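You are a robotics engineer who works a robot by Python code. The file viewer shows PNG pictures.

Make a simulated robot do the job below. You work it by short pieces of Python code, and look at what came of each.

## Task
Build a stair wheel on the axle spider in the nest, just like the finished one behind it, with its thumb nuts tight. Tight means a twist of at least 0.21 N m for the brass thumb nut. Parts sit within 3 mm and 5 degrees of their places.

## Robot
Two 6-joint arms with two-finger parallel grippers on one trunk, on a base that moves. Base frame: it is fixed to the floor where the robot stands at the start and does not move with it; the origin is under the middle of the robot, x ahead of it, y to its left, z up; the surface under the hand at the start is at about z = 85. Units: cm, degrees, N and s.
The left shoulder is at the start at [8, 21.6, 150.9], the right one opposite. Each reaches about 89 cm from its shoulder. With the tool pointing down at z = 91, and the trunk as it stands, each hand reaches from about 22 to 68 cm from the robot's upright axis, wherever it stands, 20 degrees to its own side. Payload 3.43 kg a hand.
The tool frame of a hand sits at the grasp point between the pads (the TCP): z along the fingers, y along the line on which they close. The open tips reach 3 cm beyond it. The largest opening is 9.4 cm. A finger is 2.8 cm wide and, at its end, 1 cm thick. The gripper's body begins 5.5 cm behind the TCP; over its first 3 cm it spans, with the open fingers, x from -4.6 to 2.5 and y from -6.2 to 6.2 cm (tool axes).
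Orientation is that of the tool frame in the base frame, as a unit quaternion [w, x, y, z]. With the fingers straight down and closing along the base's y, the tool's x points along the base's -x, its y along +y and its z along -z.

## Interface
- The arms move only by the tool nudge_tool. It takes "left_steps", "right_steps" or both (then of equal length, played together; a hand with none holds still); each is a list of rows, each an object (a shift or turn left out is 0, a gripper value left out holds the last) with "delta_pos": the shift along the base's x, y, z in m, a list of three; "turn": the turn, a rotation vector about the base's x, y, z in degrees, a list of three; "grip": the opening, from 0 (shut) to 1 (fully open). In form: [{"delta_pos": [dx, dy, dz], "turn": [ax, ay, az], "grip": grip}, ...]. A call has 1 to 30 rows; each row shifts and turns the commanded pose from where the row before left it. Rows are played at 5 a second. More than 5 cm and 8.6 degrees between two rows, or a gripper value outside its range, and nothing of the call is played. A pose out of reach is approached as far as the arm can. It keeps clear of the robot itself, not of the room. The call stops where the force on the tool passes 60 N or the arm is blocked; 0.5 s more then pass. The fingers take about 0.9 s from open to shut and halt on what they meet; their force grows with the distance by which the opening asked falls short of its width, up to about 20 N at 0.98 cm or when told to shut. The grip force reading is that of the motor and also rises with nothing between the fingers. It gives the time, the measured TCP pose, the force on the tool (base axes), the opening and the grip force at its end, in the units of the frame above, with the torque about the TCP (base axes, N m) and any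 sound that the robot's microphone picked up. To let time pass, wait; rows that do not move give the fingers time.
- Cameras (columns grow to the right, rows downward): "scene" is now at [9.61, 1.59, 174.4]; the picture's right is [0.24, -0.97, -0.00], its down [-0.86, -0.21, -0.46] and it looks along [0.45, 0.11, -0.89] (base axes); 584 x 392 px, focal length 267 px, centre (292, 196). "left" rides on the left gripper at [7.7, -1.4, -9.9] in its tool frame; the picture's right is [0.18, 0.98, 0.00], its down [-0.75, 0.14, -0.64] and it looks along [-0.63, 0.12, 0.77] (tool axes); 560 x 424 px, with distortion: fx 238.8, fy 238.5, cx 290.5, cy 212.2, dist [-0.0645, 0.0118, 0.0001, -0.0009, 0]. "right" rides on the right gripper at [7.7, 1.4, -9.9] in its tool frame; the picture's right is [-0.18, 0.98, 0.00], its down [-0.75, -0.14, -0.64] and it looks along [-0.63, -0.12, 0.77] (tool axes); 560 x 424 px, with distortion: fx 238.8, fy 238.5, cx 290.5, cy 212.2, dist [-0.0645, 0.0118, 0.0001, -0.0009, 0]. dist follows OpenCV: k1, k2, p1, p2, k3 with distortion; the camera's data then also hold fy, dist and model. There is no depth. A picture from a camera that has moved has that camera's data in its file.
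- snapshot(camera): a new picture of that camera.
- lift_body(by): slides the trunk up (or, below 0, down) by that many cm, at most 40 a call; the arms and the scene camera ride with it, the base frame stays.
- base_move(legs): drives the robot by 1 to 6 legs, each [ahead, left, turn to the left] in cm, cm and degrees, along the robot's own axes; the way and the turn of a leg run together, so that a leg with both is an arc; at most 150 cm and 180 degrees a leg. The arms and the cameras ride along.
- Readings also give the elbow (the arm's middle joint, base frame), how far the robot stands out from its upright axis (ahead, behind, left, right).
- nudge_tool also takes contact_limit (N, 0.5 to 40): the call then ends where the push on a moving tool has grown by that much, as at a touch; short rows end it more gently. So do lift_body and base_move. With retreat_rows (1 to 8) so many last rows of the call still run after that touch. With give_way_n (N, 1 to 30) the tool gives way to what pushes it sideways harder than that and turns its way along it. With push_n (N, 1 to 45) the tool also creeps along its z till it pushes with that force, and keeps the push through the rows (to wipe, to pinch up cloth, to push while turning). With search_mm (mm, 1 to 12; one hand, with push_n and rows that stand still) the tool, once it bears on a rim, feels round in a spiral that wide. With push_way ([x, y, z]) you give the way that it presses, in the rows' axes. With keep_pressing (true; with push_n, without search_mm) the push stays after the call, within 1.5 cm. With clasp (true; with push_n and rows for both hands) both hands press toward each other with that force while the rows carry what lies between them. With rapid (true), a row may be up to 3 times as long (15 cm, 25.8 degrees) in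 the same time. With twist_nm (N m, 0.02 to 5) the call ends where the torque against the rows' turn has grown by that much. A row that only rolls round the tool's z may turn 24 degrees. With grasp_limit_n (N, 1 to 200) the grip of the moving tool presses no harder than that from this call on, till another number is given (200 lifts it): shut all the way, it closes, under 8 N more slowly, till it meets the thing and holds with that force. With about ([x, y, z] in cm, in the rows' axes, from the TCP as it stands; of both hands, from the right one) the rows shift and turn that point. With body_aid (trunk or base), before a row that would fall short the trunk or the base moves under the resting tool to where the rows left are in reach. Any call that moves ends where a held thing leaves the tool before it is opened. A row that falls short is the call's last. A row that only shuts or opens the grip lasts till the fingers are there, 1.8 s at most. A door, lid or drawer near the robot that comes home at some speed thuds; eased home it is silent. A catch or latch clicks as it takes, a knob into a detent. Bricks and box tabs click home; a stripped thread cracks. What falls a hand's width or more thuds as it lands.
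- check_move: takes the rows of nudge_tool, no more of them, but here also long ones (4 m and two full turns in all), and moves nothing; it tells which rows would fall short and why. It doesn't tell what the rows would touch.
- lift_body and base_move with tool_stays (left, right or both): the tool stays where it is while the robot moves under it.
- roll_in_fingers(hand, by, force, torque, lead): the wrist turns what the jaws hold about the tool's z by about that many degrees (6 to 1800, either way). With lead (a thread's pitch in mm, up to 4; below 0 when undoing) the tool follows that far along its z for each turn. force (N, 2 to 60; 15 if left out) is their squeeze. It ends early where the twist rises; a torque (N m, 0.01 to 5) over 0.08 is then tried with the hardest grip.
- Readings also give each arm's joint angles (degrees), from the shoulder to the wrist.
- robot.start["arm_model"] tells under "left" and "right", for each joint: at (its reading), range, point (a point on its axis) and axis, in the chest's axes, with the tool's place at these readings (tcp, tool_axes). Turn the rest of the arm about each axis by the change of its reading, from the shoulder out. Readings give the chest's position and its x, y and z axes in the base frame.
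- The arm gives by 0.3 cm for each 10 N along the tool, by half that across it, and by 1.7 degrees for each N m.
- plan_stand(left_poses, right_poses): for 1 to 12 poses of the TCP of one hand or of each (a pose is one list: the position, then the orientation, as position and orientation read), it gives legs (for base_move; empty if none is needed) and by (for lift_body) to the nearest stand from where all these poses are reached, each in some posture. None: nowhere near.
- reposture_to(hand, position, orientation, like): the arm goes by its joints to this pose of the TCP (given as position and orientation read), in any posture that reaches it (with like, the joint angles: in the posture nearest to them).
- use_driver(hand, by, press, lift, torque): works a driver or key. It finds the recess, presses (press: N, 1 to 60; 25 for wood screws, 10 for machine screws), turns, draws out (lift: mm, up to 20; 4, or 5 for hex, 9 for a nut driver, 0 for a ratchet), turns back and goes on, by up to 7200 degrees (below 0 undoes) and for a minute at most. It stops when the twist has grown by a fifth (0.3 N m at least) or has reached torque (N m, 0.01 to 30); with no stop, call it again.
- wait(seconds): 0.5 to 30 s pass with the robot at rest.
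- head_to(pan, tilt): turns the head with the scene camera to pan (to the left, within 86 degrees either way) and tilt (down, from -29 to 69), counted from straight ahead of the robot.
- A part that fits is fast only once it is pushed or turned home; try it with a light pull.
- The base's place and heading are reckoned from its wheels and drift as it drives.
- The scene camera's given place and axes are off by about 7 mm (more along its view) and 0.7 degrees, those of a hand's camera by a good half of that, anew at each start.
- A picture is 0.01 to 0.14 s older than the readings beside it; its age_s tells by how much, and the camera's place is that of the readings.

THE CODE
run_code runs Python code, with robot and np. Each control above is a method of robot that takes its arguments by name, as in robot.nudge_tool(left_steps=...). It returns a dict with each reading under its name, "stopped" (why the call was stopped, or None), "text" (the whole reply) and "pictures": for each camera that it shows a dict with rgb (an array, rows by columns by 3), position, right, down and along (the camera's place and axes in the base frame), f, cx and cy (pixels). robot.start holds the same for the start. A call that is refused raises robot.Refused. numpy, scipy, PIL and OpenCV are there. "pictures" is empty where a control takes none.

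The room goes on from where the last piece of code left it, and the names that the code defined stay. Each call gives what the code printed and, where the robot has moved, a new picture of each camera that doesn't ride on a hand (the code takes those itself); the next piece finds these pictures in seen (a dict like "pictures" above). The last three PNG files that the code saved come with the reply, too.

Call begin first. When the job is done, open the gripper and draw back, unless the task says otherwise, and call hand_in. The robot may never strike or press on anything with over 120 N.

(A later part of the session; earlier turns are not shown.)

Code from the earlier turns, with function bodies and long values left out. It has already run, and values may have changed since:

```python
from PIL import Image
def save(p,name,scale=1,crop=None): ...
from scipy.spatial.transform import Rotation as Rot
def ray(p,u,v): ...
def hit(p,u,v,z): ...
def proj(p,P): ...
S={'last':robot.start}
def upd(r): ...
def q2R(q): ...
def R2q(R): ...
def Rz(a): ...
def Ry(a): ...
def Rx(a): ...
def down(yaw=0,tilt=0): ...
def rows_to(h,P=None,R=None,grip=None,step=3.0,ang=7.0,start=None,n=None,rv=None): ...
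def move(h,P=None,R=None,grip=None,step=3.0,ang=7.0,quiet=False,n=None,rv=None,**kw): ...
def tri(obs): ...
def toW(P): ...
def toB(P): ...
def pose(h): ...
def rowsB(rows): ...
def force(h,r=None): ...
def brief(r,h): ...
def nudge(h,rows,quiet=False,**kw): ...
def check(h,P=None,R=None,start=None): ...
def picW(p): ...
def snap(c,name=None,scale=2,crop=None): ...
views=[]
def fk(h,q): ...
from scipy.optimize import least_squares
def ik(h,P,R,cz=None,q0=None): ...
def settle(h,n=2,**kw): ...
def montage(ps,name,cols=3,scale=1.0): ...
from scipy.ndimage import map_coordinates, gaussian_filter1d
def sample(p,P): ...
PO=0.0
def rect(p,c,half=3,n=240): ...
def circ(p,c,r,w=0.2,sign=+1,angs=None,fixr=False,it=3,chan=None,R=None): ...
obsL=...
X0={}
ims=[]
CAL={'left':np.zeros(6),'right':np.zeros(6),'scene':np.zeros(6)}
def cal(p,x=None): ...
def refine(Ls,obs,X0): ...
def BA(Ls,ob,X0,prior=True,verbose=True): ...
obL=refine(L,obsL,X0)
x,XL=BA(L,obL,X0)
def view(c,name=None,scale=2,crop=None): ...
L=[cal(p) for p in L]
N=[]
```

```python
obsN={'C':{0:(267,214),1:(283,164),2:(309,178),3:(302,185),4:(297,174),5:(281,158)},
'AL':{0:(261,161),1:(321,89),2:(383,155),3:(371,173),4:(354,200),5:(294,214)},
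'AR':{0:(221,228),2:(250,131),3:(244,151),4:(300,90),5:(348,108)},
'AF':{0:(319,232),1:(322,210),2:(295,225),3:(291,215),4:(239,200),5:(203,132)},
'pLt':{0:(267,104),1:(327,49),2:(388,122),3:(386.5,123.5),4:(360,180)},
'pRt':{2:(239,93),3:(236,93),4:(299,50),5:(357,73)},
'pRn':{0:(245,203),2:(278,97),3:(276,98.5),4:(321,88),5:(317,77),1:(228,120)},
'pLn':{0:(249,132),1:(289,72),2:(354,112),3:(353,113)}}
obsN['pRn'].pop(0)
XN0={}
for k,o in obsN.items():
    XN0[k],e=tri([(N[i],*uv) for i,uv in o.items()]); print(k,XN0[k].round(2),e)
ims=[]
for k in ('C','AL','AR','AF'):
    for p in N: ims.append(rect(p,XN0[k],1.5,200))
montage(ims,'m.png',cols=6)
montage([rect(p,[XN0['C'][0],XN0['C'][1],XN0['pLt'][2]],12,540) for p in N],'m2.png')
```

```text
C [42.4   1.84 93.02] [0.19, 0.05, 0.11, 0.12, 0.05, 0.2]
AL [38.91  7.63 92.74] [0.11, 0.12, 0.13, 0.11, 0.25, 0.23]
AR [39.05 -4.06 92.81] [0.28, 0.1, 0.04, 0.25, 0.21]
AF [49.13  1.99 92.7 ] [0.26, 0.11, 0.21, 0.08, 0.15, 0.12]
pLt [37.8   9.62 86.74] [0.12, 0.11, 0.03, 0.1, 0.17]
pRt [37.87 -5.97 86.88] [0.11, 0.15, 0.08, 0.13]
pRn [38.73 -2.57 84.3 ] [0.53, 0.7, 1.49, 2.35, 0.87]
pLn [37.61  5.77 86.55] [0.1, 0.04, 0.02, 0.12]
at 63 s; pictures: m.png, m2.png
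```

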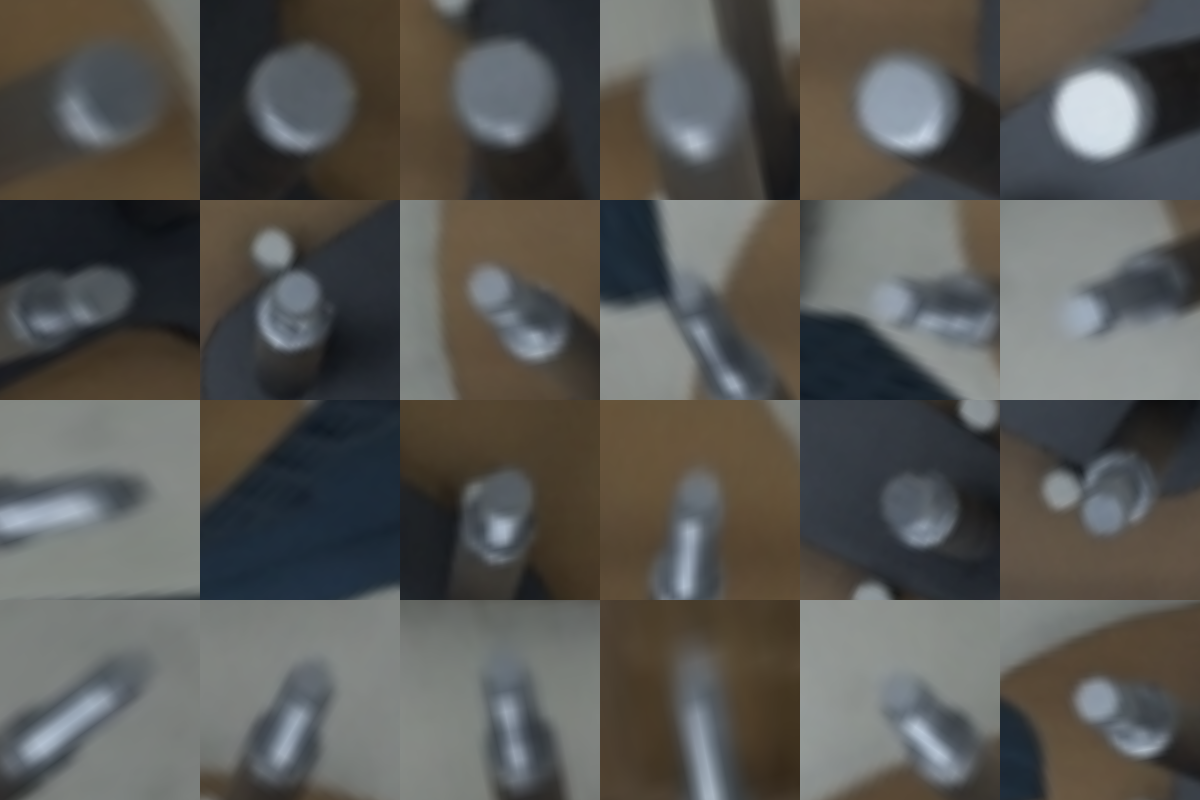

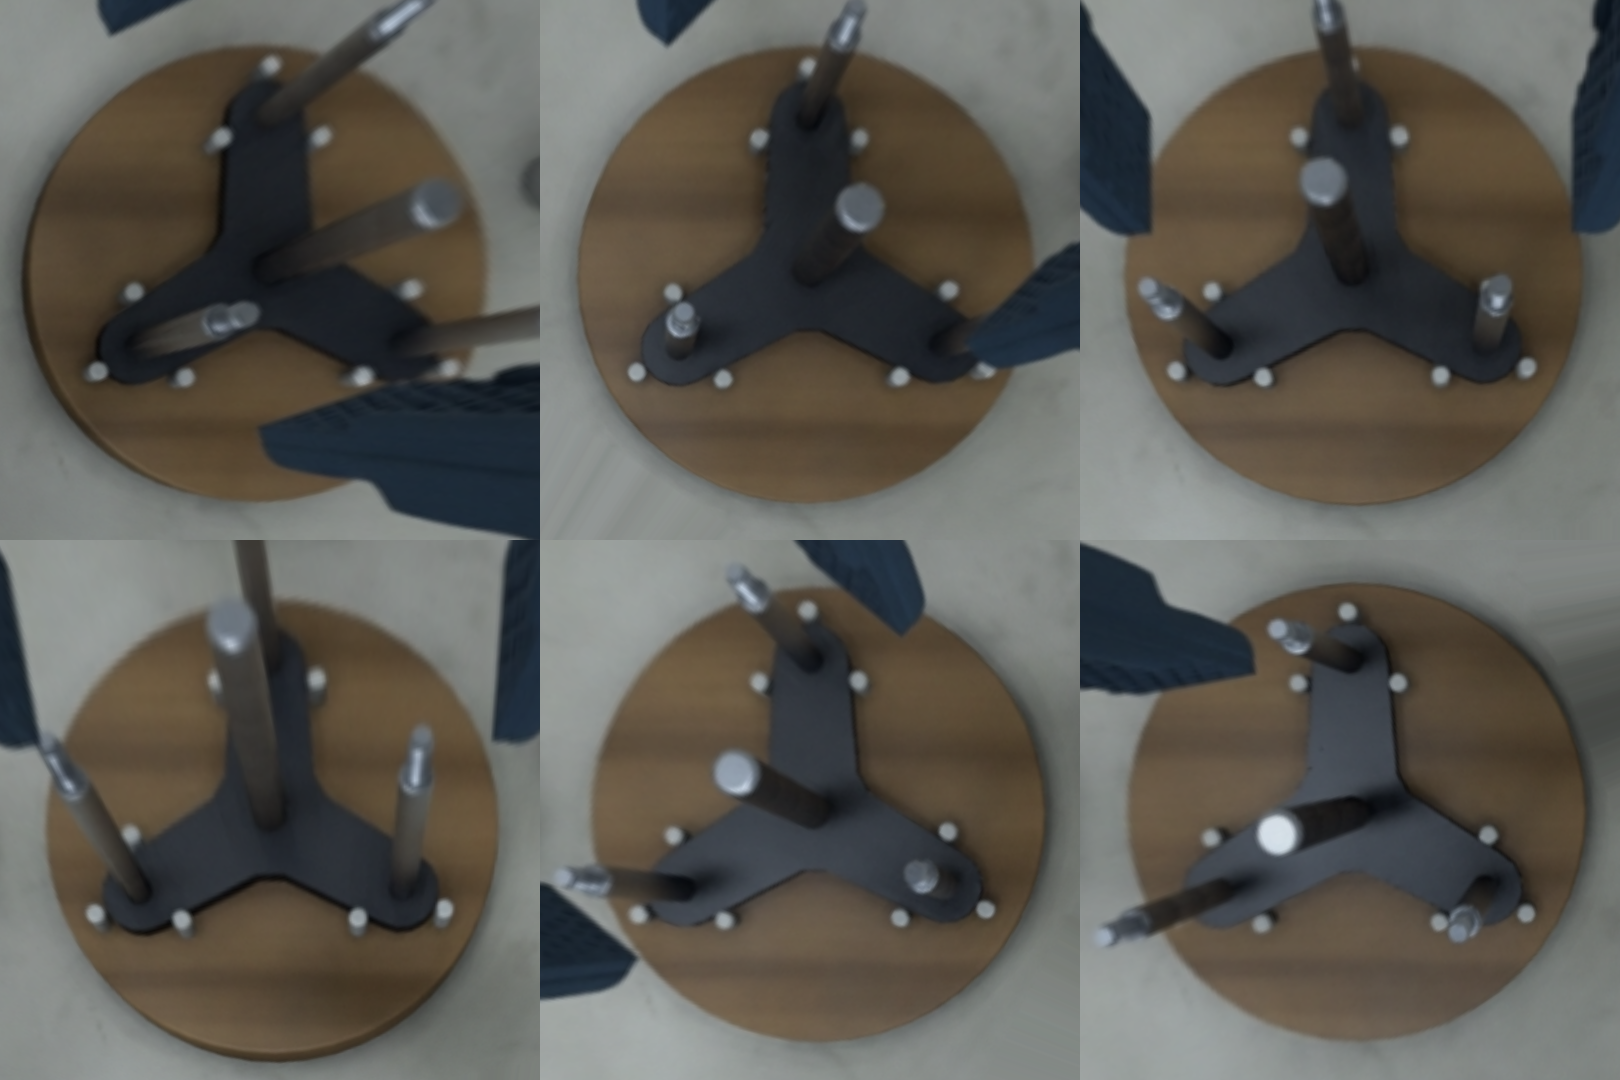

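```python
cN=XN0['C'].copy(); zp=86.75
pinpx={'pFt':(268,66),'pFl':(220,138),'pFr':(320,137),'pLf':(133,292),'pLt':(97,372),'pLn':(184,378),'pRn':(361,377),'pRt':(447,369),'pRf':(409,290)}
XP={k:np.array([cN[0]+12-24*v/539,cN[1]+12-24*u/539,zp]) for k,(u,v) in pinpx.items()}
vis={0:['pFt','pFl','pFr','pLf','pLt','pLn','pRf'],1:['pFl','pFr','pLf','pLt','pLn','pRn','pRf'],2:['pFl','pFr','pLf','pLt','pLn','pRn','pRt'],3:['pFr','pLt','pLn','pRn','pRt'],4:['pFt','pFl','pFr','pLf','pLt','pLn','pRn','pRt','pRf'],5:['pFt','pFl','pFr','pLf','pLn','pRt','pRf']}
ob2=[]
for i,ks in vis.items():
    for k in ks:
        c,r,e=circ(N[i],XP[k],0.38,w=0.3,sign=-1,chan=[0,.3,.7],it=4)
        ob2.append((k,len(L)+i,proj(N[i],c)[0],r,e))
print([(o[0],round(o[3],2),round(o[4],3)) for o in ob2])
# tips, read from the rectified crops (col,row in 200px tiles of 3cm)
tips={'C':{1:(103,93),2:(105,88),4:(103,101),5:(97,112)},'AL':{1:(98,91),2:(90,86),4:(92,101),5:(83,116),0:(105,91)},'AR':{2:(106,92),3:(99,92),4:(117,104),5:(104,115)},'AF':{5:(97,99),4:(102,94),1:(107,81)}}
for k,o in tips.items():
    for i,(u,v) in o.items():
        c=XN0[k]+[1.5-3*v/199,1.5-3*u/199,0]; ob2.append((k,len(L)+i,proj(N[i],c)[0],0,0))
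def BA2(Ls,ob,X0,x0=np.zeros(6),st=0.06,sr=0.1,spx=0.25,verbose=True):
    ks=list(X0); nv=len(Ls); nb=6+6*nv
    idx=np.array([ks.index(o[0]) for o in ob]); vi=np.array([o[1] for o in ob]); UV=np.array([o[2] for o in ob])
    def f(x):
        X=x[nb:].reshape(-1,3); D=x[6:nb].reshape(nv,6); res=np.zeros_like(UV)
        for i,p in enumerate(Ls):
            q=cal(p,x[:6]); Rd=Rot.from_rotvec(np.radians(D[i,3:])).as_matrix()
            q['position']=p['tp']+Rd@(q['position']-p['tp'])+D[i,:3]
            for k in('right','down','along'): q[k]=Rd@q[k]
            m=vi==i
            if m.any(): res[m]=proj(q,X[idx[m]])-UV[m]
        return np.r_[res.ravel()/spx,x[:3]/0.3,x[3:6]/0.3,(D[:,:3]/st).ravel(),(D[:,3:]/sr).ravel()]
    s=least_squares(f,np.r_[x0,np.zeros(6*nv),np.concatenate([X0[k] for k in ks])],loss='soft_l1',f_scale=2)
    res=s.fun[:2*len(ob)].reshape(-1,2)*spx
    if verbose:
        print('cal',s.x[:6].round(3),'rms px',np.sqrt((res**2).mean()).round(3))
        print('sd',np.sqrt(np.diag(np.linalg.inv(s.jac.T@s.jac)))[:6].round(3))
        print(s.x[6:nb].reshape(nv,6).round(2))
    return s.x[:6],{k:s.x[nb+3*j:nb+3+3*j] for j,k in enumerate(ks)},s.x[6:nb].reshape(nv,6)
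np.set_printoptions(suppress=True,linewidth=160)
X00={**XL,**XP,**{k:XN0[k] for k in tips}}
x,XA,D=BA2(L+N,obL+ob2,X00,CAL['left'])
for k in XA: print(k,XA[k].round(2))
```

```text
[('pFt', np.float64(0.35), 0.029), ('pFl', np.float64(0.41), 0.029), ('pFr', np.float64(0.39), 0.031), ('pLf', np.float64(0.39), 0.014), ('pLt', np.float64(0.4), 0.022), ('pLn', np.float64(0.39), 0.02), ('pRf', np.float64(0.4), 0.048), ('pFl', np.float64(0.39), 0.024), ('pFr', np.float64(0.34), 0.023), ('pLf', np.float64(0.37), 0.02), ('pLt', np.float64(0.38), 0.012), ('pLn', np.float64(0.38), 0.017), ('pRn', np.float64(0.39), 0.016), ('pRf', np.float64(0.37), 0.021), ('pFl', np.float64(0.37), 0.025), ('pFr', np.float64(0.39), 0.021), ('pLf', np.float64(0.37), 0.02), ('pLt', np.float64(0.38), 0.018), ('pLn', np.float64(0.38), 0.022), ('pRn', np.float64(0.38), 0.012), ('pRt', np.float64(0.39), 0.02), ('pFr', np.float64(0.4), 0.029), ('pLt', np.float64(0.39), 0.017), ('pLn', np.float64(0.4), 0.013), ('pRn', np.float64(0.4), 0.015), ('pRt', np.float64(0.38), 0.022), ('pFt', np.float64(0.39), 0.017), ('pFl', np.float64(0.36), 0.025), ('pFr', np.float64(0.37), 0.019), ('pLf', np.float64(0.37), 0.017), ('pLt', np.float64(0.38), 0.027), ('pLn', np.float64(0.36), 0.027), ('pRn', np.float64(0.37), 0.016), ('pRt', np.float64(0.39), 0.015), ('pRf', np.float64(0.38), 0.018), ('pFt', np.float64(0.38), 0.016), ('pFl', np.float64(0.36), 0.021), ('pFr', np.float64(0.38), 0.012), ('pLf', np.float64(0.35), 0.027), ('pLn', np.float64(0.38), 0.023), ('pRt', np.float64(0.38), 0.015), ('pRf', np.float64(0.39), 0.012)]
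cal [-0.184 -0.253 -0.209 -0.321 -0.249 -0.286] rms px 0.196
sd [0.048 0.112 0.157 0.092 0.146 0.164]
[[-0.01  0.03 -0.   -0.    0.02  0.01]
 [ 0.03 -0.04 -0.03 -0.01 -0.   -0.02]
 [-0.    0.04  0.06  0.02 -0.01 -0.01]
 [ 0.01 -0.04 -0.04 -0.04 -0.02  0.02]
 [-0.04 -0.01  0.01  0.01  0.01  0.02]
 [ 0.06 -0.08 -0.01 -0.02 -0.02 -0.03]
 [-0.07 -0.   -0.03  0.    0.01  0.02]
 [-0.02 -0.01 -0.01 -0.01  0.02 -0.  ]
 [ 0.04  0.14  0.08  0.05 -0.03  0.03]
 [ 0.   -0.02  0.02  0.05  0.06  0.02]
 [-0.02 -0.02 -0.01 -0.03 -0.04  0.04]
 [-0.07  0.04 -0.05  0.    0.03  0.03]
 [ 0.   -0.06  0.02  0.03 -0.06 -0.02]
 [-0.01  0.04  0.12 -0.09 -0.01 -0.13]
 [ 0.11  0.01 -0.08  0.03  0.03  0.02]]
sp6 [43.1  45.17 85.82]
sp5 [49.65 33.72 85.83]
blue3 [50.85 41.9  86.02]
nut2 [56.58 34.34 86.23]
yel3 [34.39 45.45 86.61]
nut3 [31.99 18.84 86.19]
sp4 [65.95 26.46 85.82]
pFt [51.32  1.82 86.83]
pFl [48.17  4.02 86.8 ]
pFr [48.16 -0.4  86.81]
pLf [41.35  7.91 86.79]
pLt [37.85  9.54 86.78]
pLn [37.53  5.7  86.8 ]
pRn [37.56 -2.14 86.79]
pRt [37.91 -5.98 86.79]
pRf [41.4  -4.32 86.81]
C [42.39  1.78 93.12]
AL [38.97  7.67 92.93]
AR [38.99 -4.15 92.9 ]
AF [49.22  1.85 92.84]
at 63 s; pictures: none, as the robot has not moved
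```

```python
CAL['left']=x; L=[cal(p) for p in L]; N=[cal(p) for p in N]
move('left',[42,20,102],down(40,0),quiet=True)
move('left',[42,38,101],down(0,0),quiet=True)
Rv=[]
for P,yaw,tilt in [([52,-40,100],0,0),([54,-38,95],-10,0),([42,-38,95],0,0),([33,-38,96],0,0),([40,-30,96],60,0),([42,-30,95],-60,0),([42,-32,95],-130,0),([55,-24,98],0,10),([58,-18,97],0,20)]:
    o=ik('right',P,down(yaw,tilt)); print(o)
    move('right',P,down(yaw,tilt),quiet=True); settle('right',3); Rv.append(view('right'))
montage(Rv,'m.png')
save(Rv[-1],'l.png',4,(130,0,430,250))
```

```text
(np.True_, array([  23.,   20.,    0.,   81.,   -0., -101.,  -23.]), 0.0)
(np.True_, array([ 20.,  22.,   0.,  69.,  -0., -91., -10.]), 0.0)
(np.True_, array([ 26.,   3.,   0.,  95.,  -0., -98., -26.]), 0.0)
(np.True_, array([  33.,   -9.,    0.,  109.,   -0., -100.,  -33.]), 0.0)
(np.True_, array([  15.,   -4.,    0.,  104.,   -0., -100.,  -75.]), 0.0)
(np.True_, array([ 14.,  -1.,   0.,  99.,  -0., -98.,  46.]), 0.0)
(np.True_, array([ 17.,  -0.,   0.,  98.,  -0., -98., 113.]), 0.0)
(np.True_, array([  3.,  13.,   0.,  87.,   1., -90.,  -3.]), 0.0)
(np.True_, array([ -5.,  12.,   0.,  85.,  -2., -77.,   5.]), 0.0)
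at 94 s; pictures: scene, m.png, l.png
```

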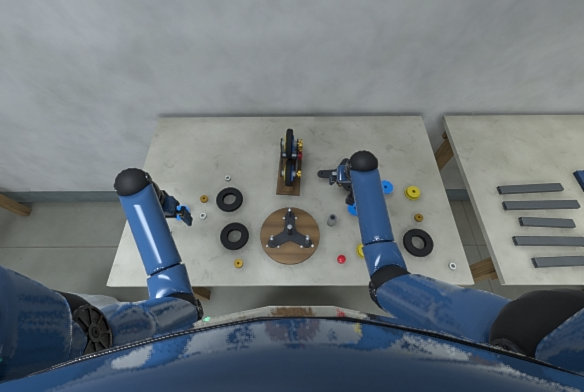

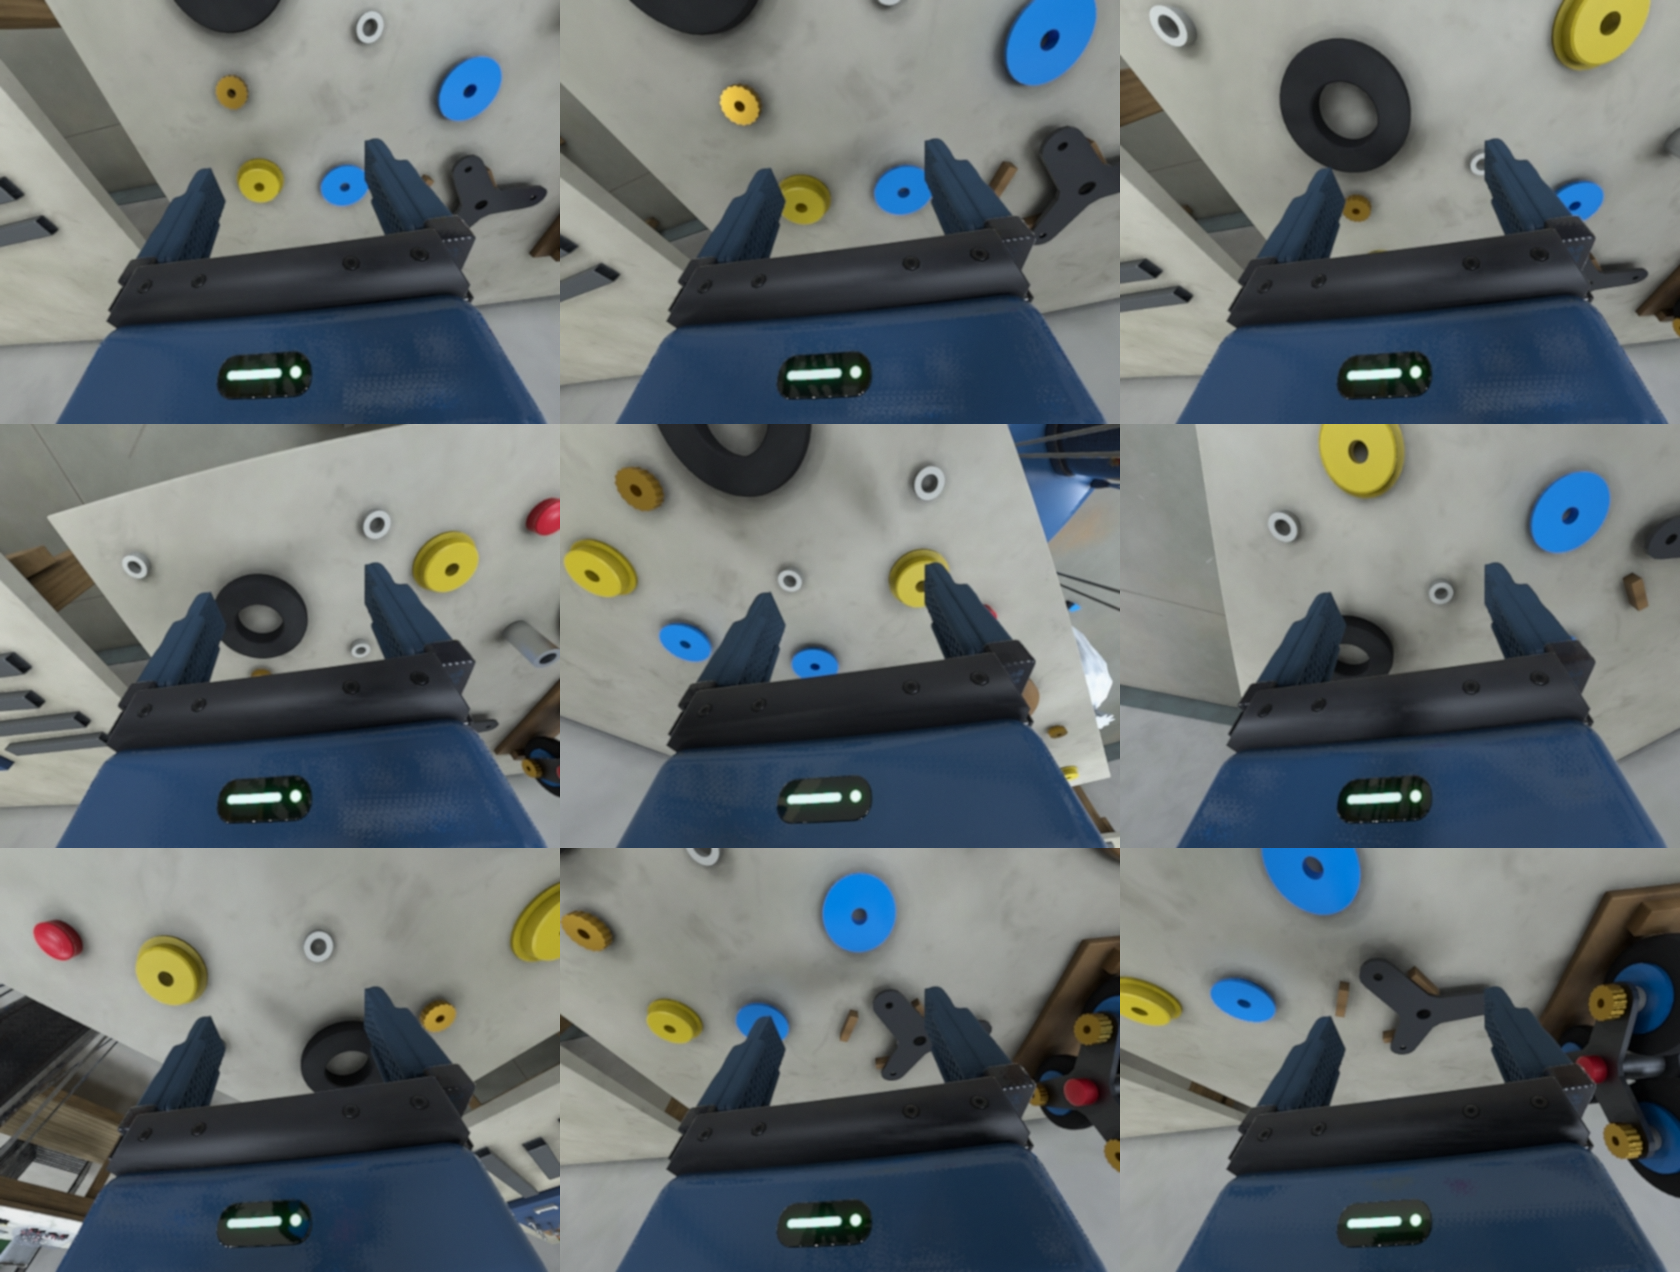

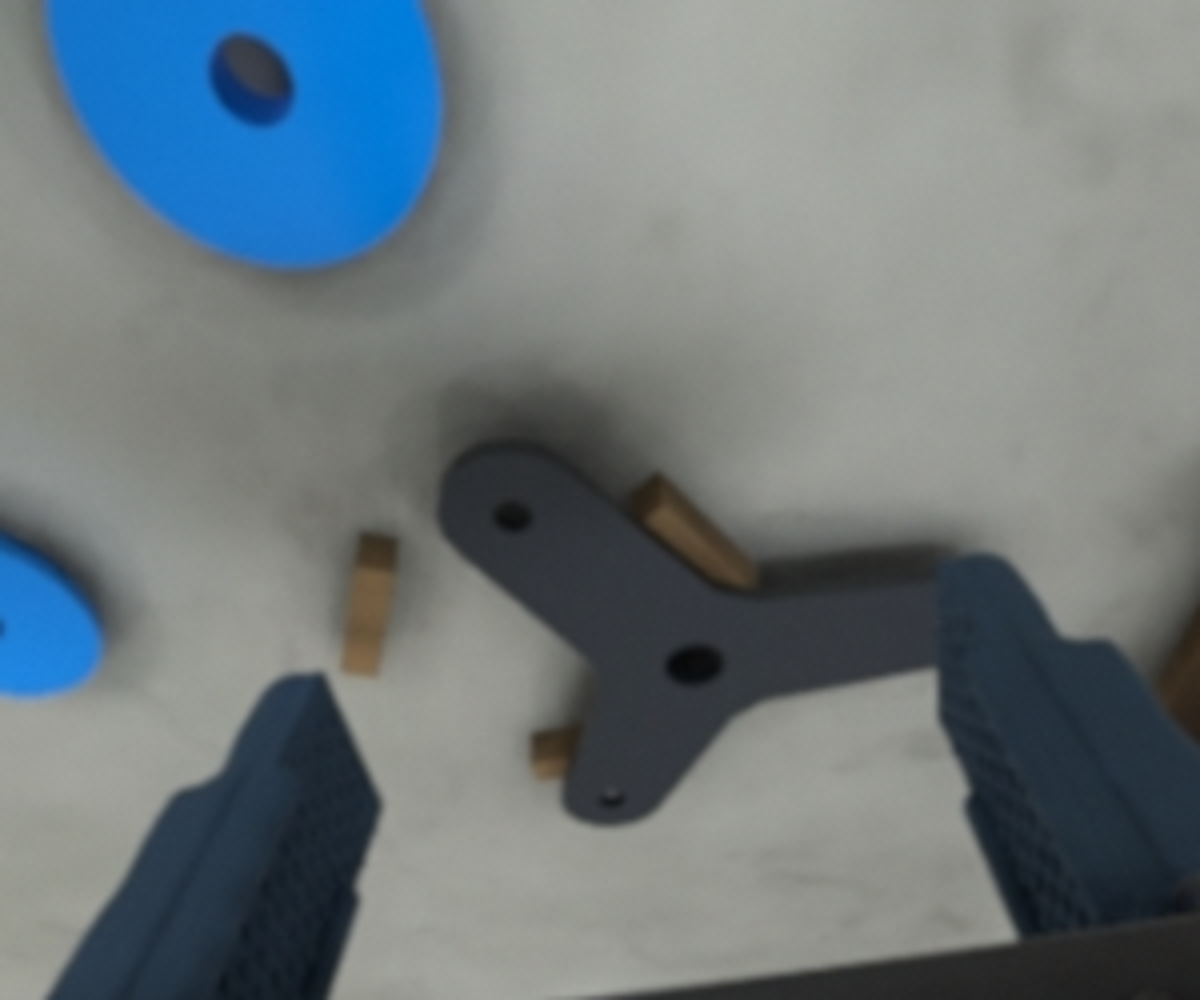

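```python
move('right',[48,-16,102],down(10,10),quiet=True)
Rn=[]
for P,yaw,tilt in [([41,-8,102],70,5),([41,-1,102],40,0),([39,2,102],0,0),([41,3,102],-50,0),([43,2,102],-100,0)]:
    o=ik('right',P,down(yaw,tilt)); print(o)
    move('right',P,down(yaw,tilt),quiet=True); settle('right',3); Rn.append(view('right'))
montage([rect(p,[42.39,1.78,86.8],12,540) for p in Rn],'m2.png')
obsR={'sp1':{0:(370,27),3:(360,226),4:(230,157),5:(321,169),6:(318,98)},
'sp2':{3:(377,100),4:(369,58),5:(163,103)},
'sp3':{2:(51,25),3:(135,143)},
'nut1':{0:(231,93),1:(180,106),2:(236,211),4:(76,66),6:(439,171),7:(24,86)},
'yel1':{2:(490,23),3:(452,146),5:(238,27),6:(165,131)},
'yel2':{0:(259,187),1:(241,208),4:(32,152),7:(109,181),8:(20,164)},
'blue1':{0:(470,91),1:(490,40),2:(455,205),4:(255,242),5:(450,91),7:(299,68),8:(193,20)},
'blue2':{0:(345,187),1:(344,192),4:(125,220),8:(123,155)}}
XR0={}
for k,o in obsR.items():
    XR0[k],e=tri([(Rv[i],*uv) for i,uv in o.items()]); print(k,XR0[k].round(2),e)
```

```text
(np.True_, array([ -20.,   -0.,    0.,  111.,    4., -108.,  -49.]), 0.0)
(np.True_, array([ -32.,    6.,    0.,  103.,    0., -110.,   -8.]), 0.0)
(np.True_, array([ -37.,    7.,    0.,  103.,    0., -110.,   37.]), 0.0)
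(np.True_, array([ -37.,   10.,    0.,   99.,    0., -109.,   87.]), 0.0)
(np.True_, array([ -34.,   12.,    0.,   97.,    0., -108.,  134.]), 0.0)
sp1 [ 45.89 -31.85  85.41] [0.15, 0.11, 0.13, 0.16, 0.18]
sp2 [ 31.81 -30.47  85.45] [0.01, 0.12, 0.11]
sp3 [ 31.29 -52.04  85.72] [0.09, 0.09]
nut1 [ 48.73 -44.81  85.98] [0.17, 0.01, 0.06, 0.11, 0.28, 0.23]
yel1 [ 36.5  -23.79  86.4 ] [0.11, 0.12, 0.09, 0.13]
yel2 [ 59.22 -44.93  86.6 ] [0.09, 0.12, 0.19, 0.13, 0.18]
blue1 [ 52.47 -22.3   85.7 ] [0.12, 0.04, 0.19, 0.08, 0.3, 0.22, 0.24]
blue2 [ 61.45 -34.85  85.96] [0.11, 0.12, 0.11, 0.1]
at 109 s; pictures: scene, m2.png
```

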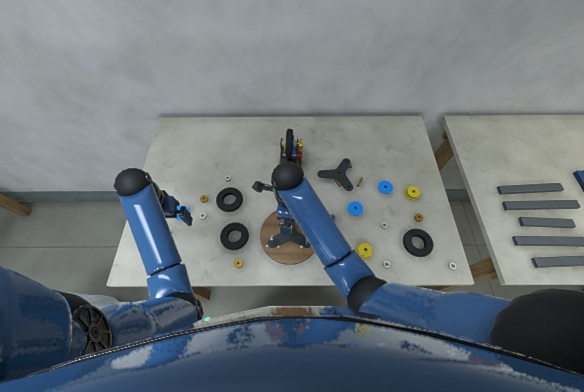

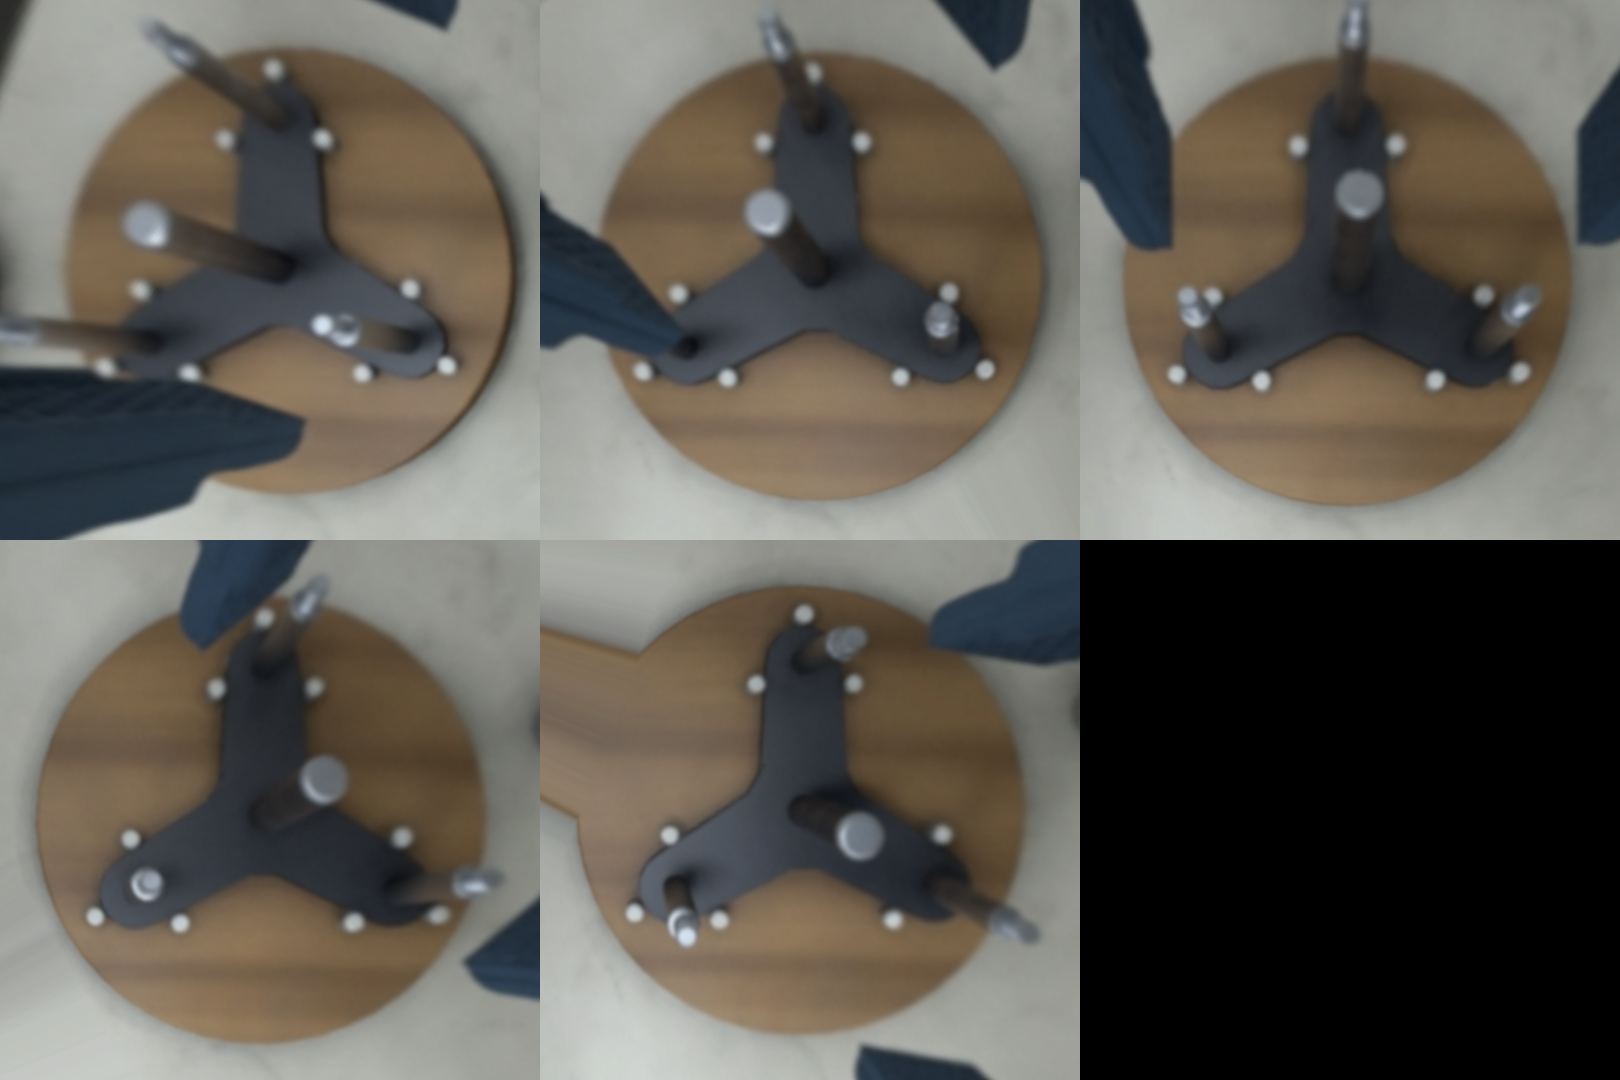

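```python
obR=refine(Rv,obsR,XR0)
pinR={0:{'pFt':(273,69),'pFl':(225,140),'pFr':(323,139),'pLf':(141,290),'pRf':(409,289),'pRt':(447,365),'pRn':(362,374)},
1:{'pFl':(224,143),'pFr':(322,142),'pLf':(139,293),'pRf':(409,292),'pLt':(103,371),'pLn':(188,377),'pRn':(361,377),'pRt':(445,369)},
2:{'pFl':(218,146),'pFr':(316,145),'pRf':(404,295),'pLt':(97,374),'pLn':(182,381),'pRn':(355,380),'pRt':(440,373)},
3:{'pFl':(217,148),'pFr':(314,147),'pLf':(130,299),'pRf':(402,297),'pLt':(95,376),'pLn':(180,383),'pRn':(353,382),'pRt':(439,375)},
4:{'pFt':(264,74),'pFl':(216,144),'pFr':(313,143),'pLf':(129,295),'pRf':(402,294),'pLt':(94,373),'pLn':(179,380),'pRn':(353,379)}}
ob3=[]
for i,o in pinR.items():
    for k,(u,v) in o.items():
        c0=np.array([42.39+12-24*v/539,1.78+12-24*u/539,86.8])
        c,r,e=circ(Rn[i],c0,0.38,w=0.3,sign=-1,chan=[0,.3,.7],it=4); ob3.append((k,len(Rv)+i,proj(Rn[i],c)[0],r,e))
for i,(u,v) in {0:(146,225),1:(227,212),2:(280,194),3:(324,239),4:(320,295)}.items():
    c0=np.array([42.39+12-24*v/539,1.78+12-24*u/539,86.8]); uv=proj(Rn[i],c0)[0]
    c,r,e=circ(Rn[i],hit(Rn[i],*uv,93.05),0.75,w=0.3,sign=-1,chan=[0,.3,.7],it=4); print(c.round(2),r,e); ob3.append(('C',len(Rv)+i,proj(Rn[i],c)[0],r,e))
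x,XB,D=BA2(Rv+Rn,obR+ob3,{**XR0,**{k:XA[k] for k in XP},'C':XA['C']})
for k in XB: print(k,XB[k].round(2),(XB[k]-XA[k]).round(2) if k in XA else '')
CAL['right']=x; Rv=[cal(p) for p in Rv]; Rn=[cal(p) for p in Rn]
```

```text
[42.47  1.44 93.05] 0.7059628213405666 0.040180589128287265
[42.3   1.59 93.05] 0.7173337188655433 0.030502650613689588
[42.16  1.88 93.05] 0.7868717146737272 0.01695005030135508
[42.14  1.98 93.05] 0.7904032248089334 0.02096262780856831
[42.36  1.96 93.05] 0.7780860185017936 0.023143732163354275
cal [ 0.142  0.157 -0.221  0.122 -0.059  0.361] rms px 0.072
sd [0.042 0.143 0.147 0.108 0.104 0.107]
[[-0.08  0.01 -0.08 -0.01  0.04  0.02]
 [-0.02 -0.04  0.02 -0.    0.01 -0.02]
 [ 0.04 -0.06  0.   -0.02  0.   -0.04]
 [-0.01 -0.01 -0.04  0.01 -0.01  0.  ]
 [ 0.04  0.01  0.05 -0.03 -0.04 -0.  ]
 [ 0.07 -0.04  0.08 -0.   -0.03 -0.07]
 [-0.01  0.01  0.    0.02  0.01  0.02]
 [-0.03  0.07 -0.04  0.04  0.02  0.1 ]
 [-0.    0.06  0.01 -0.   -0.   -0.05]
 [-0.07 -0.01  0.02  0.02  0.03 -0.04]
 [ 0.02  0.03  0.01  0.04  0.01  0.01]
 [ 0.01 -0.09 -0.   -0.04  0.01 -0.01]
 [ 0.05 -0.01  0.   -0.02 -0.04  0.02]
 [-0.02  0.07 -0.04  0.02 -0.01  0.05]]
sp1 [ 45.9  -31.82  85.75] 
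sp2 [ 31.83 -30.33  85.76] 
sp3 [ 31.2  -52.14  85.76] 
nut1 [ 48.66 -44.77  86.14] 
yel1 [ 36.62 -23.69  86.56] 
yel2 [ 59.13 -44.92  86.58] 
blue1 [ 52.49 -22.19  85.98] 
blue2 [ 61.51 -34.82  85.98] 
pFt [51.4   1.93 86.48] [ 0.08  0.11 -0.35]
pFl [48.23  4.12 86.52] [ 0.06  0.1  -0.28]
pFr [48.23 -0.3  86.54] [ 0.07  0.1  -0.26]
pLf [41.39  8.08 86.52] [ 0.04  0.16 -0.26]
pLt [37.87  9.7  86.55] [ 0.02  0.16 -0.23]
pLn [37.55  5.85 86.55] [ 0.02  0.15 -0.24]
pRn [37.55 -2.03 86.56] [-0.01  0.11 -0.23]
pRt [37.87 -5.87 86.58] [-0.04  0.11 -0.22]
pRf [41.36 -4.25 86.56] [-0.03  0.07 -0.25]
C [42.42  1.89 92.82] [ 0.03  0.11 -0.3 ]
at 109 s; pictures: none, as the robot has not moved
```

```python
move('right',[46,-16,102],down(-40,0),quiet=True)
move('right',[53,-33,96],down(0,0),grip=0,quiet=True)
move('right',[53,-33,89.5],down(0,0)); settle('right',3)
tr0=view('right')
r=move('right',[53,-33,87.0],step=0.1,contact_limit=3); r=settle('right',3); brief(r,'right'); tr1=view('right')
move('right',[53,-33,96],quiet=True)
move('left',[41,36,89.5],down(0,0),grip=0); settle('left',3)
r=move('left',[41,36,87.0],step=0.1,contact_limit=3); r=settle('left',3); brief(r,'left'); tl1=view('left')
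move('left',[41,36,96],quiet=True)
save(tl1,'l.png',4,(130,50,430,300)); save(tr1,'r.png',4,(130,50,430,300))
```

```text
right t=113.9 pos [ 53.08 -33.07  89.55] z [ 0.004 -0.002 -1.   ] yaw -0.2 F [-0.4  0.3  0.4] T [-0.    0.01  0.02] gap 0.0 gf 14.3 stop: None 
right t=118.6 pos [ 53.01 -32.91  88.03] z [ 0.004 -0.002 -1.   ] yaw -0.2 F [-0.2 -0.8  0.9] T [-0.02  0.05 -0.01] gap 0.0 gf 14.7 stop: stopped in row 18 (right hand): the force on the tool changed by as much as was asked; the commanded pose now lies on the row's line, as far along as the tool got {'stopped in row 18 (right hand)': "the force on the tool changed by as much as was asked; the commanded pose now lies on the row's line, as far along as the tool got"}
right t=119.3 pos [ 53.01 -32.91  88.03] z [ 0.004 -0.002 -1.   ] yaw -0.2 F [-0.1  0.9  0.9] T [0.03 0.02 0.02] gap 0.0 gf 14.1 stop: None 
left t=121.8 pos [41.02 36.07 89.39] z [ 0.002  0.002 -1.   ] yaw -0.1 F [ 0.  -0.1  0.3] T [0.   0.04 0.04] gap 0.0 gf 16.3 stop: None 
left t=126.5 pos [40.98 36.2  88.04] z [-0.     0.002 -1.   ] yaw -0.1 F [-0.5 -0.5  0.6] T [-0.02  0.03  0.  ] gap 0.0 gf 15.3 stop: stopped in row 17 (left hand): the force on the tool changed by as much as was asked; the commanded pose now lies on the row's line, as far along as the tool got {'stopped in row 17 (left hand)': "the force on the tool changed by as much as was asked; the commanded pose now lies on the row's line, as far along as the tool got"}
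left t=127.2 pos [40.98 36.2  88.04] z [-0.     0.002 -1.   ] yaw -0.1 F [-0.9  0.2  0.6] T [-0.03  0.02 -0.01] gap 0.0 gf 15.4 stop: None
at 128 s; pictures: scene, l.png, r.png
```

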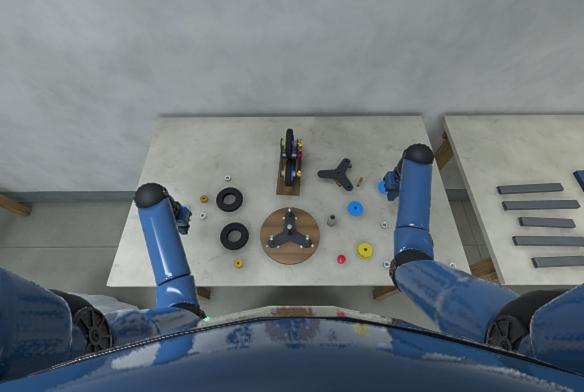

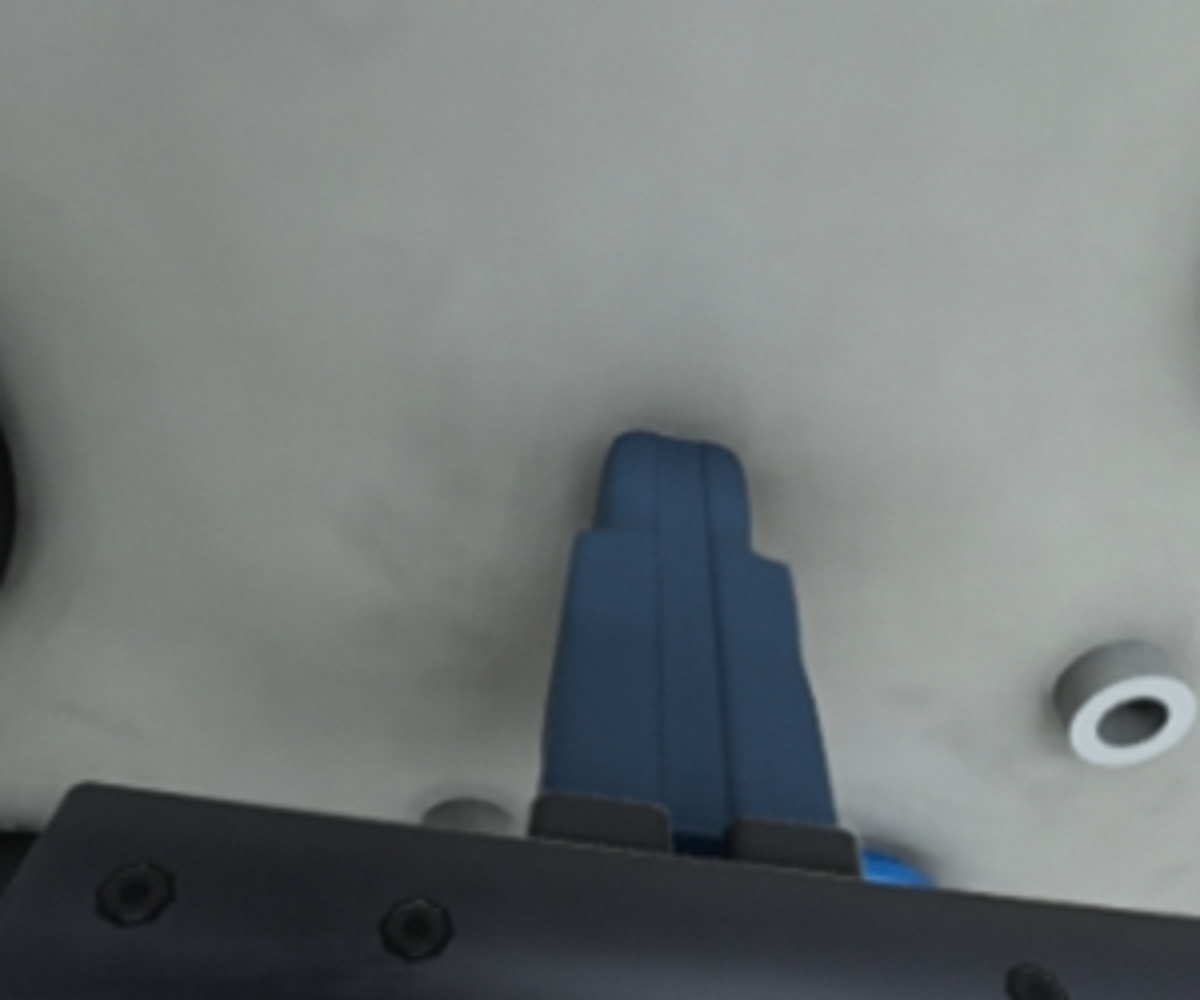

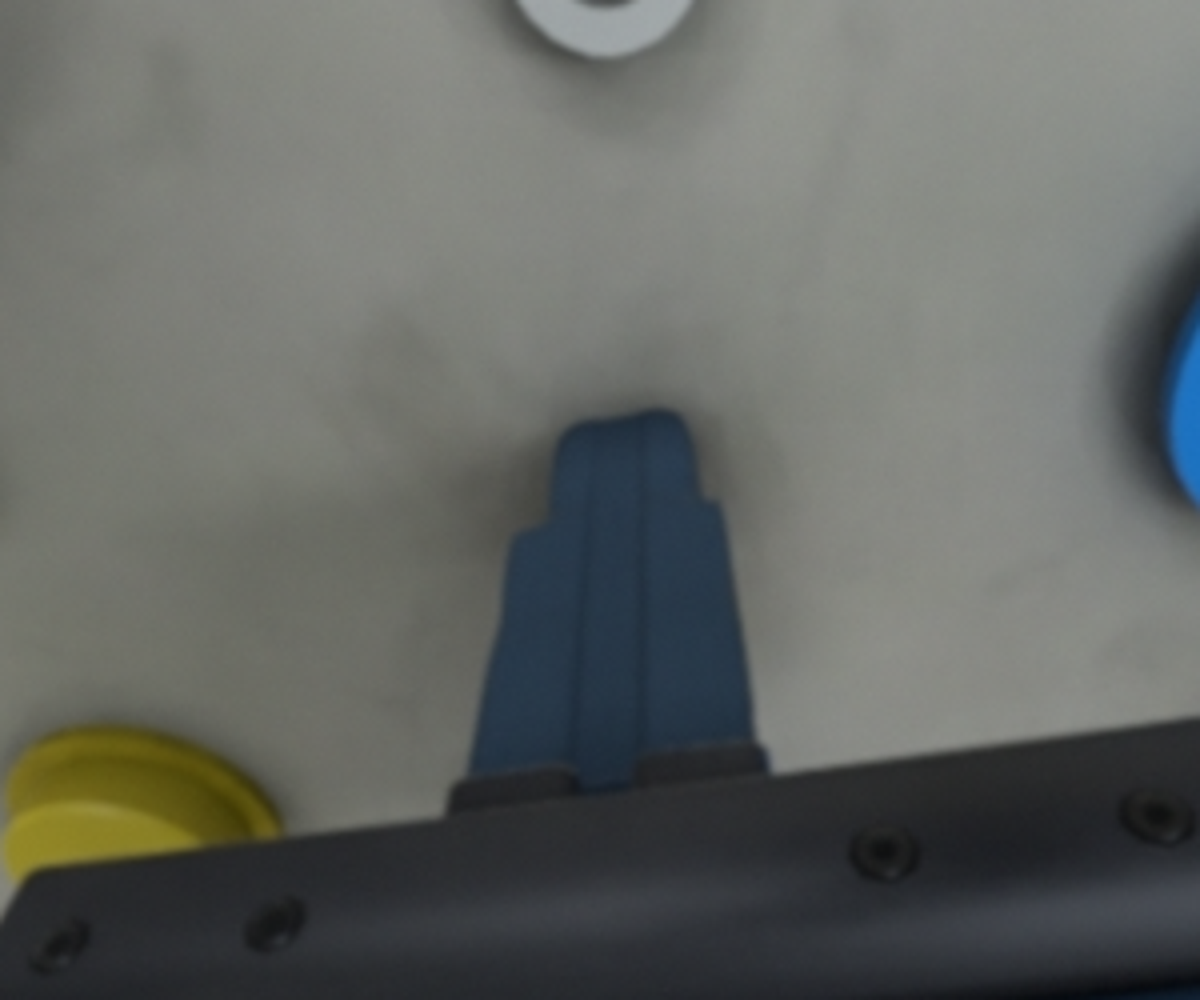

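```python
from PIL import ImageDraw
def ring(c,r,n=72,R=None):
    a=np.linspace(0,2*np.pi,n+1); P=np.stack([r*np.cos(a),r*np.sin(a),0*a],1)
    if R is not None: P=P@R.T
    return P+np.array(c,float)
def overlay(p,curves,center=None,half=50,scale=6,colors=('red','lime','cyan','magenta','orange','white')):
    uv=proj(p,center if center is not None else np.mean(curves[0],0))[0]
    x0,y0=int(round(uv[0]-half)),int(round(uv[1]-half))
    im=Image.fromarray(p['rgb']).crop((x0,y0,x0+2*half,y0+2*half)).resize((2*half*scale,2*half*scale),Image.BICUBIC)
    d=ImageDraw.Draw(im)
    for j,c in enumerate(curves):
        q=(proj(p,c)-[x0,y0]+0.5)*scale-0.5
        if len(q)==1: d.ellipse([q[0,0]-2,q[0,1]-2,q[0,0]+2,q[0,1]+2],outline=colors[j%len(colors)])
        else:
            for a in q[::1]: d.ellipse([a[0]-.7,a[1]-.7,a[0]+.7,a[1]+.7],fill=colors[j%len(colors)])
    return im
def zfit(p,c,r,angs,zs,sign=0):
    A=np.radians(np.array(angs)); sc=[]
    for z in zs:
        Pi=np.stack([c[0]+np.cos(A)*(r-.05),c[1]+np.sin(A)*(r-.05),np.full(len(A),z)],1); Po=np.stack([c[0]+np.cos(A)*(r+.05),c[1]+np.sin(A)*(r+.05),np.full(len(A),z)],1)
        sc.append(np.linalg.norm(sample(p,Po)-sample(p,Pi),axis=1).mean())
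    return zs[int(np.argmax(sc))]
c6=XA['sp6']; ims=[]
c,r,e=circ(tl1,c6,0.62); print(c,r); print(circ(tl1,c,1.1,sign=-1))
ims.append(overlay(tl1,[ring(c,1.1),ring(c-[0,0,1.0],1.1),ring(c-[0,0,0.8],1.1)],half=30,scale=9))
c,r,e=circ(L[1],XA['sp6'],0.62); ims.append(overlay(L[1],[ring(c,1.1),ring(c-[0,0,1.0],1.1),ring(c-[0,0,0.8],1.1)],half=30,scale=9))
c,r,e=circ(L[8],XA['yel3'],0.62); print(circ(L[8],c,2.3,sign=0)); ims.append(overlay(L[8],[ring(c,2.3),ring(c-[0,0,1.4],2.8),ring(c-[0,0,1.8],2.8)],half=54,scale=5))
for i in (4,):
  c=hit(L[i],115,95,86)
  for z in (86.8,87.0,87.2): print(z,circ(L[i],[c[0],c[1],z],4.8,w=0.8,sign=1,it=4))
montage(ims,'m.png')
montage([rect(L[4],[56.3,24.5,87.0],7,560),rect(N[1],[56.3,24.5,87.0],7,560),rect(Rv[2],[39.3,-42.3,87.0],7,560)],'m2.png')
```

```text
[43.21892264 45.28879388 85.81881295] 0.6334316184751343
(array([43.20457862, 45.28776094, 85.81881295]), np.float64(1.1221930897783245), 0.012653584226318258)
(array([34.3019512 , 45.07527008, 86.60671093]), np.float64(2.3599342169653506), 0.047923686724759995)
86.8 (array([55.97189517, 24.62165131, 86.8       ]), np.float64(5.051411325648145), 0.1366980152522246)
87.0 (array([55.81212809, 24.64856954, 87.        ]), np.float64(4.992674321811993), 0.13492488540001604)
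87.2 (array([55.65255329, 24.67546213, 87.2       ]), np.float64(4.933775780578985), 0.1332053718478907)
at 128 s; pictures: m.png, m2.png
```

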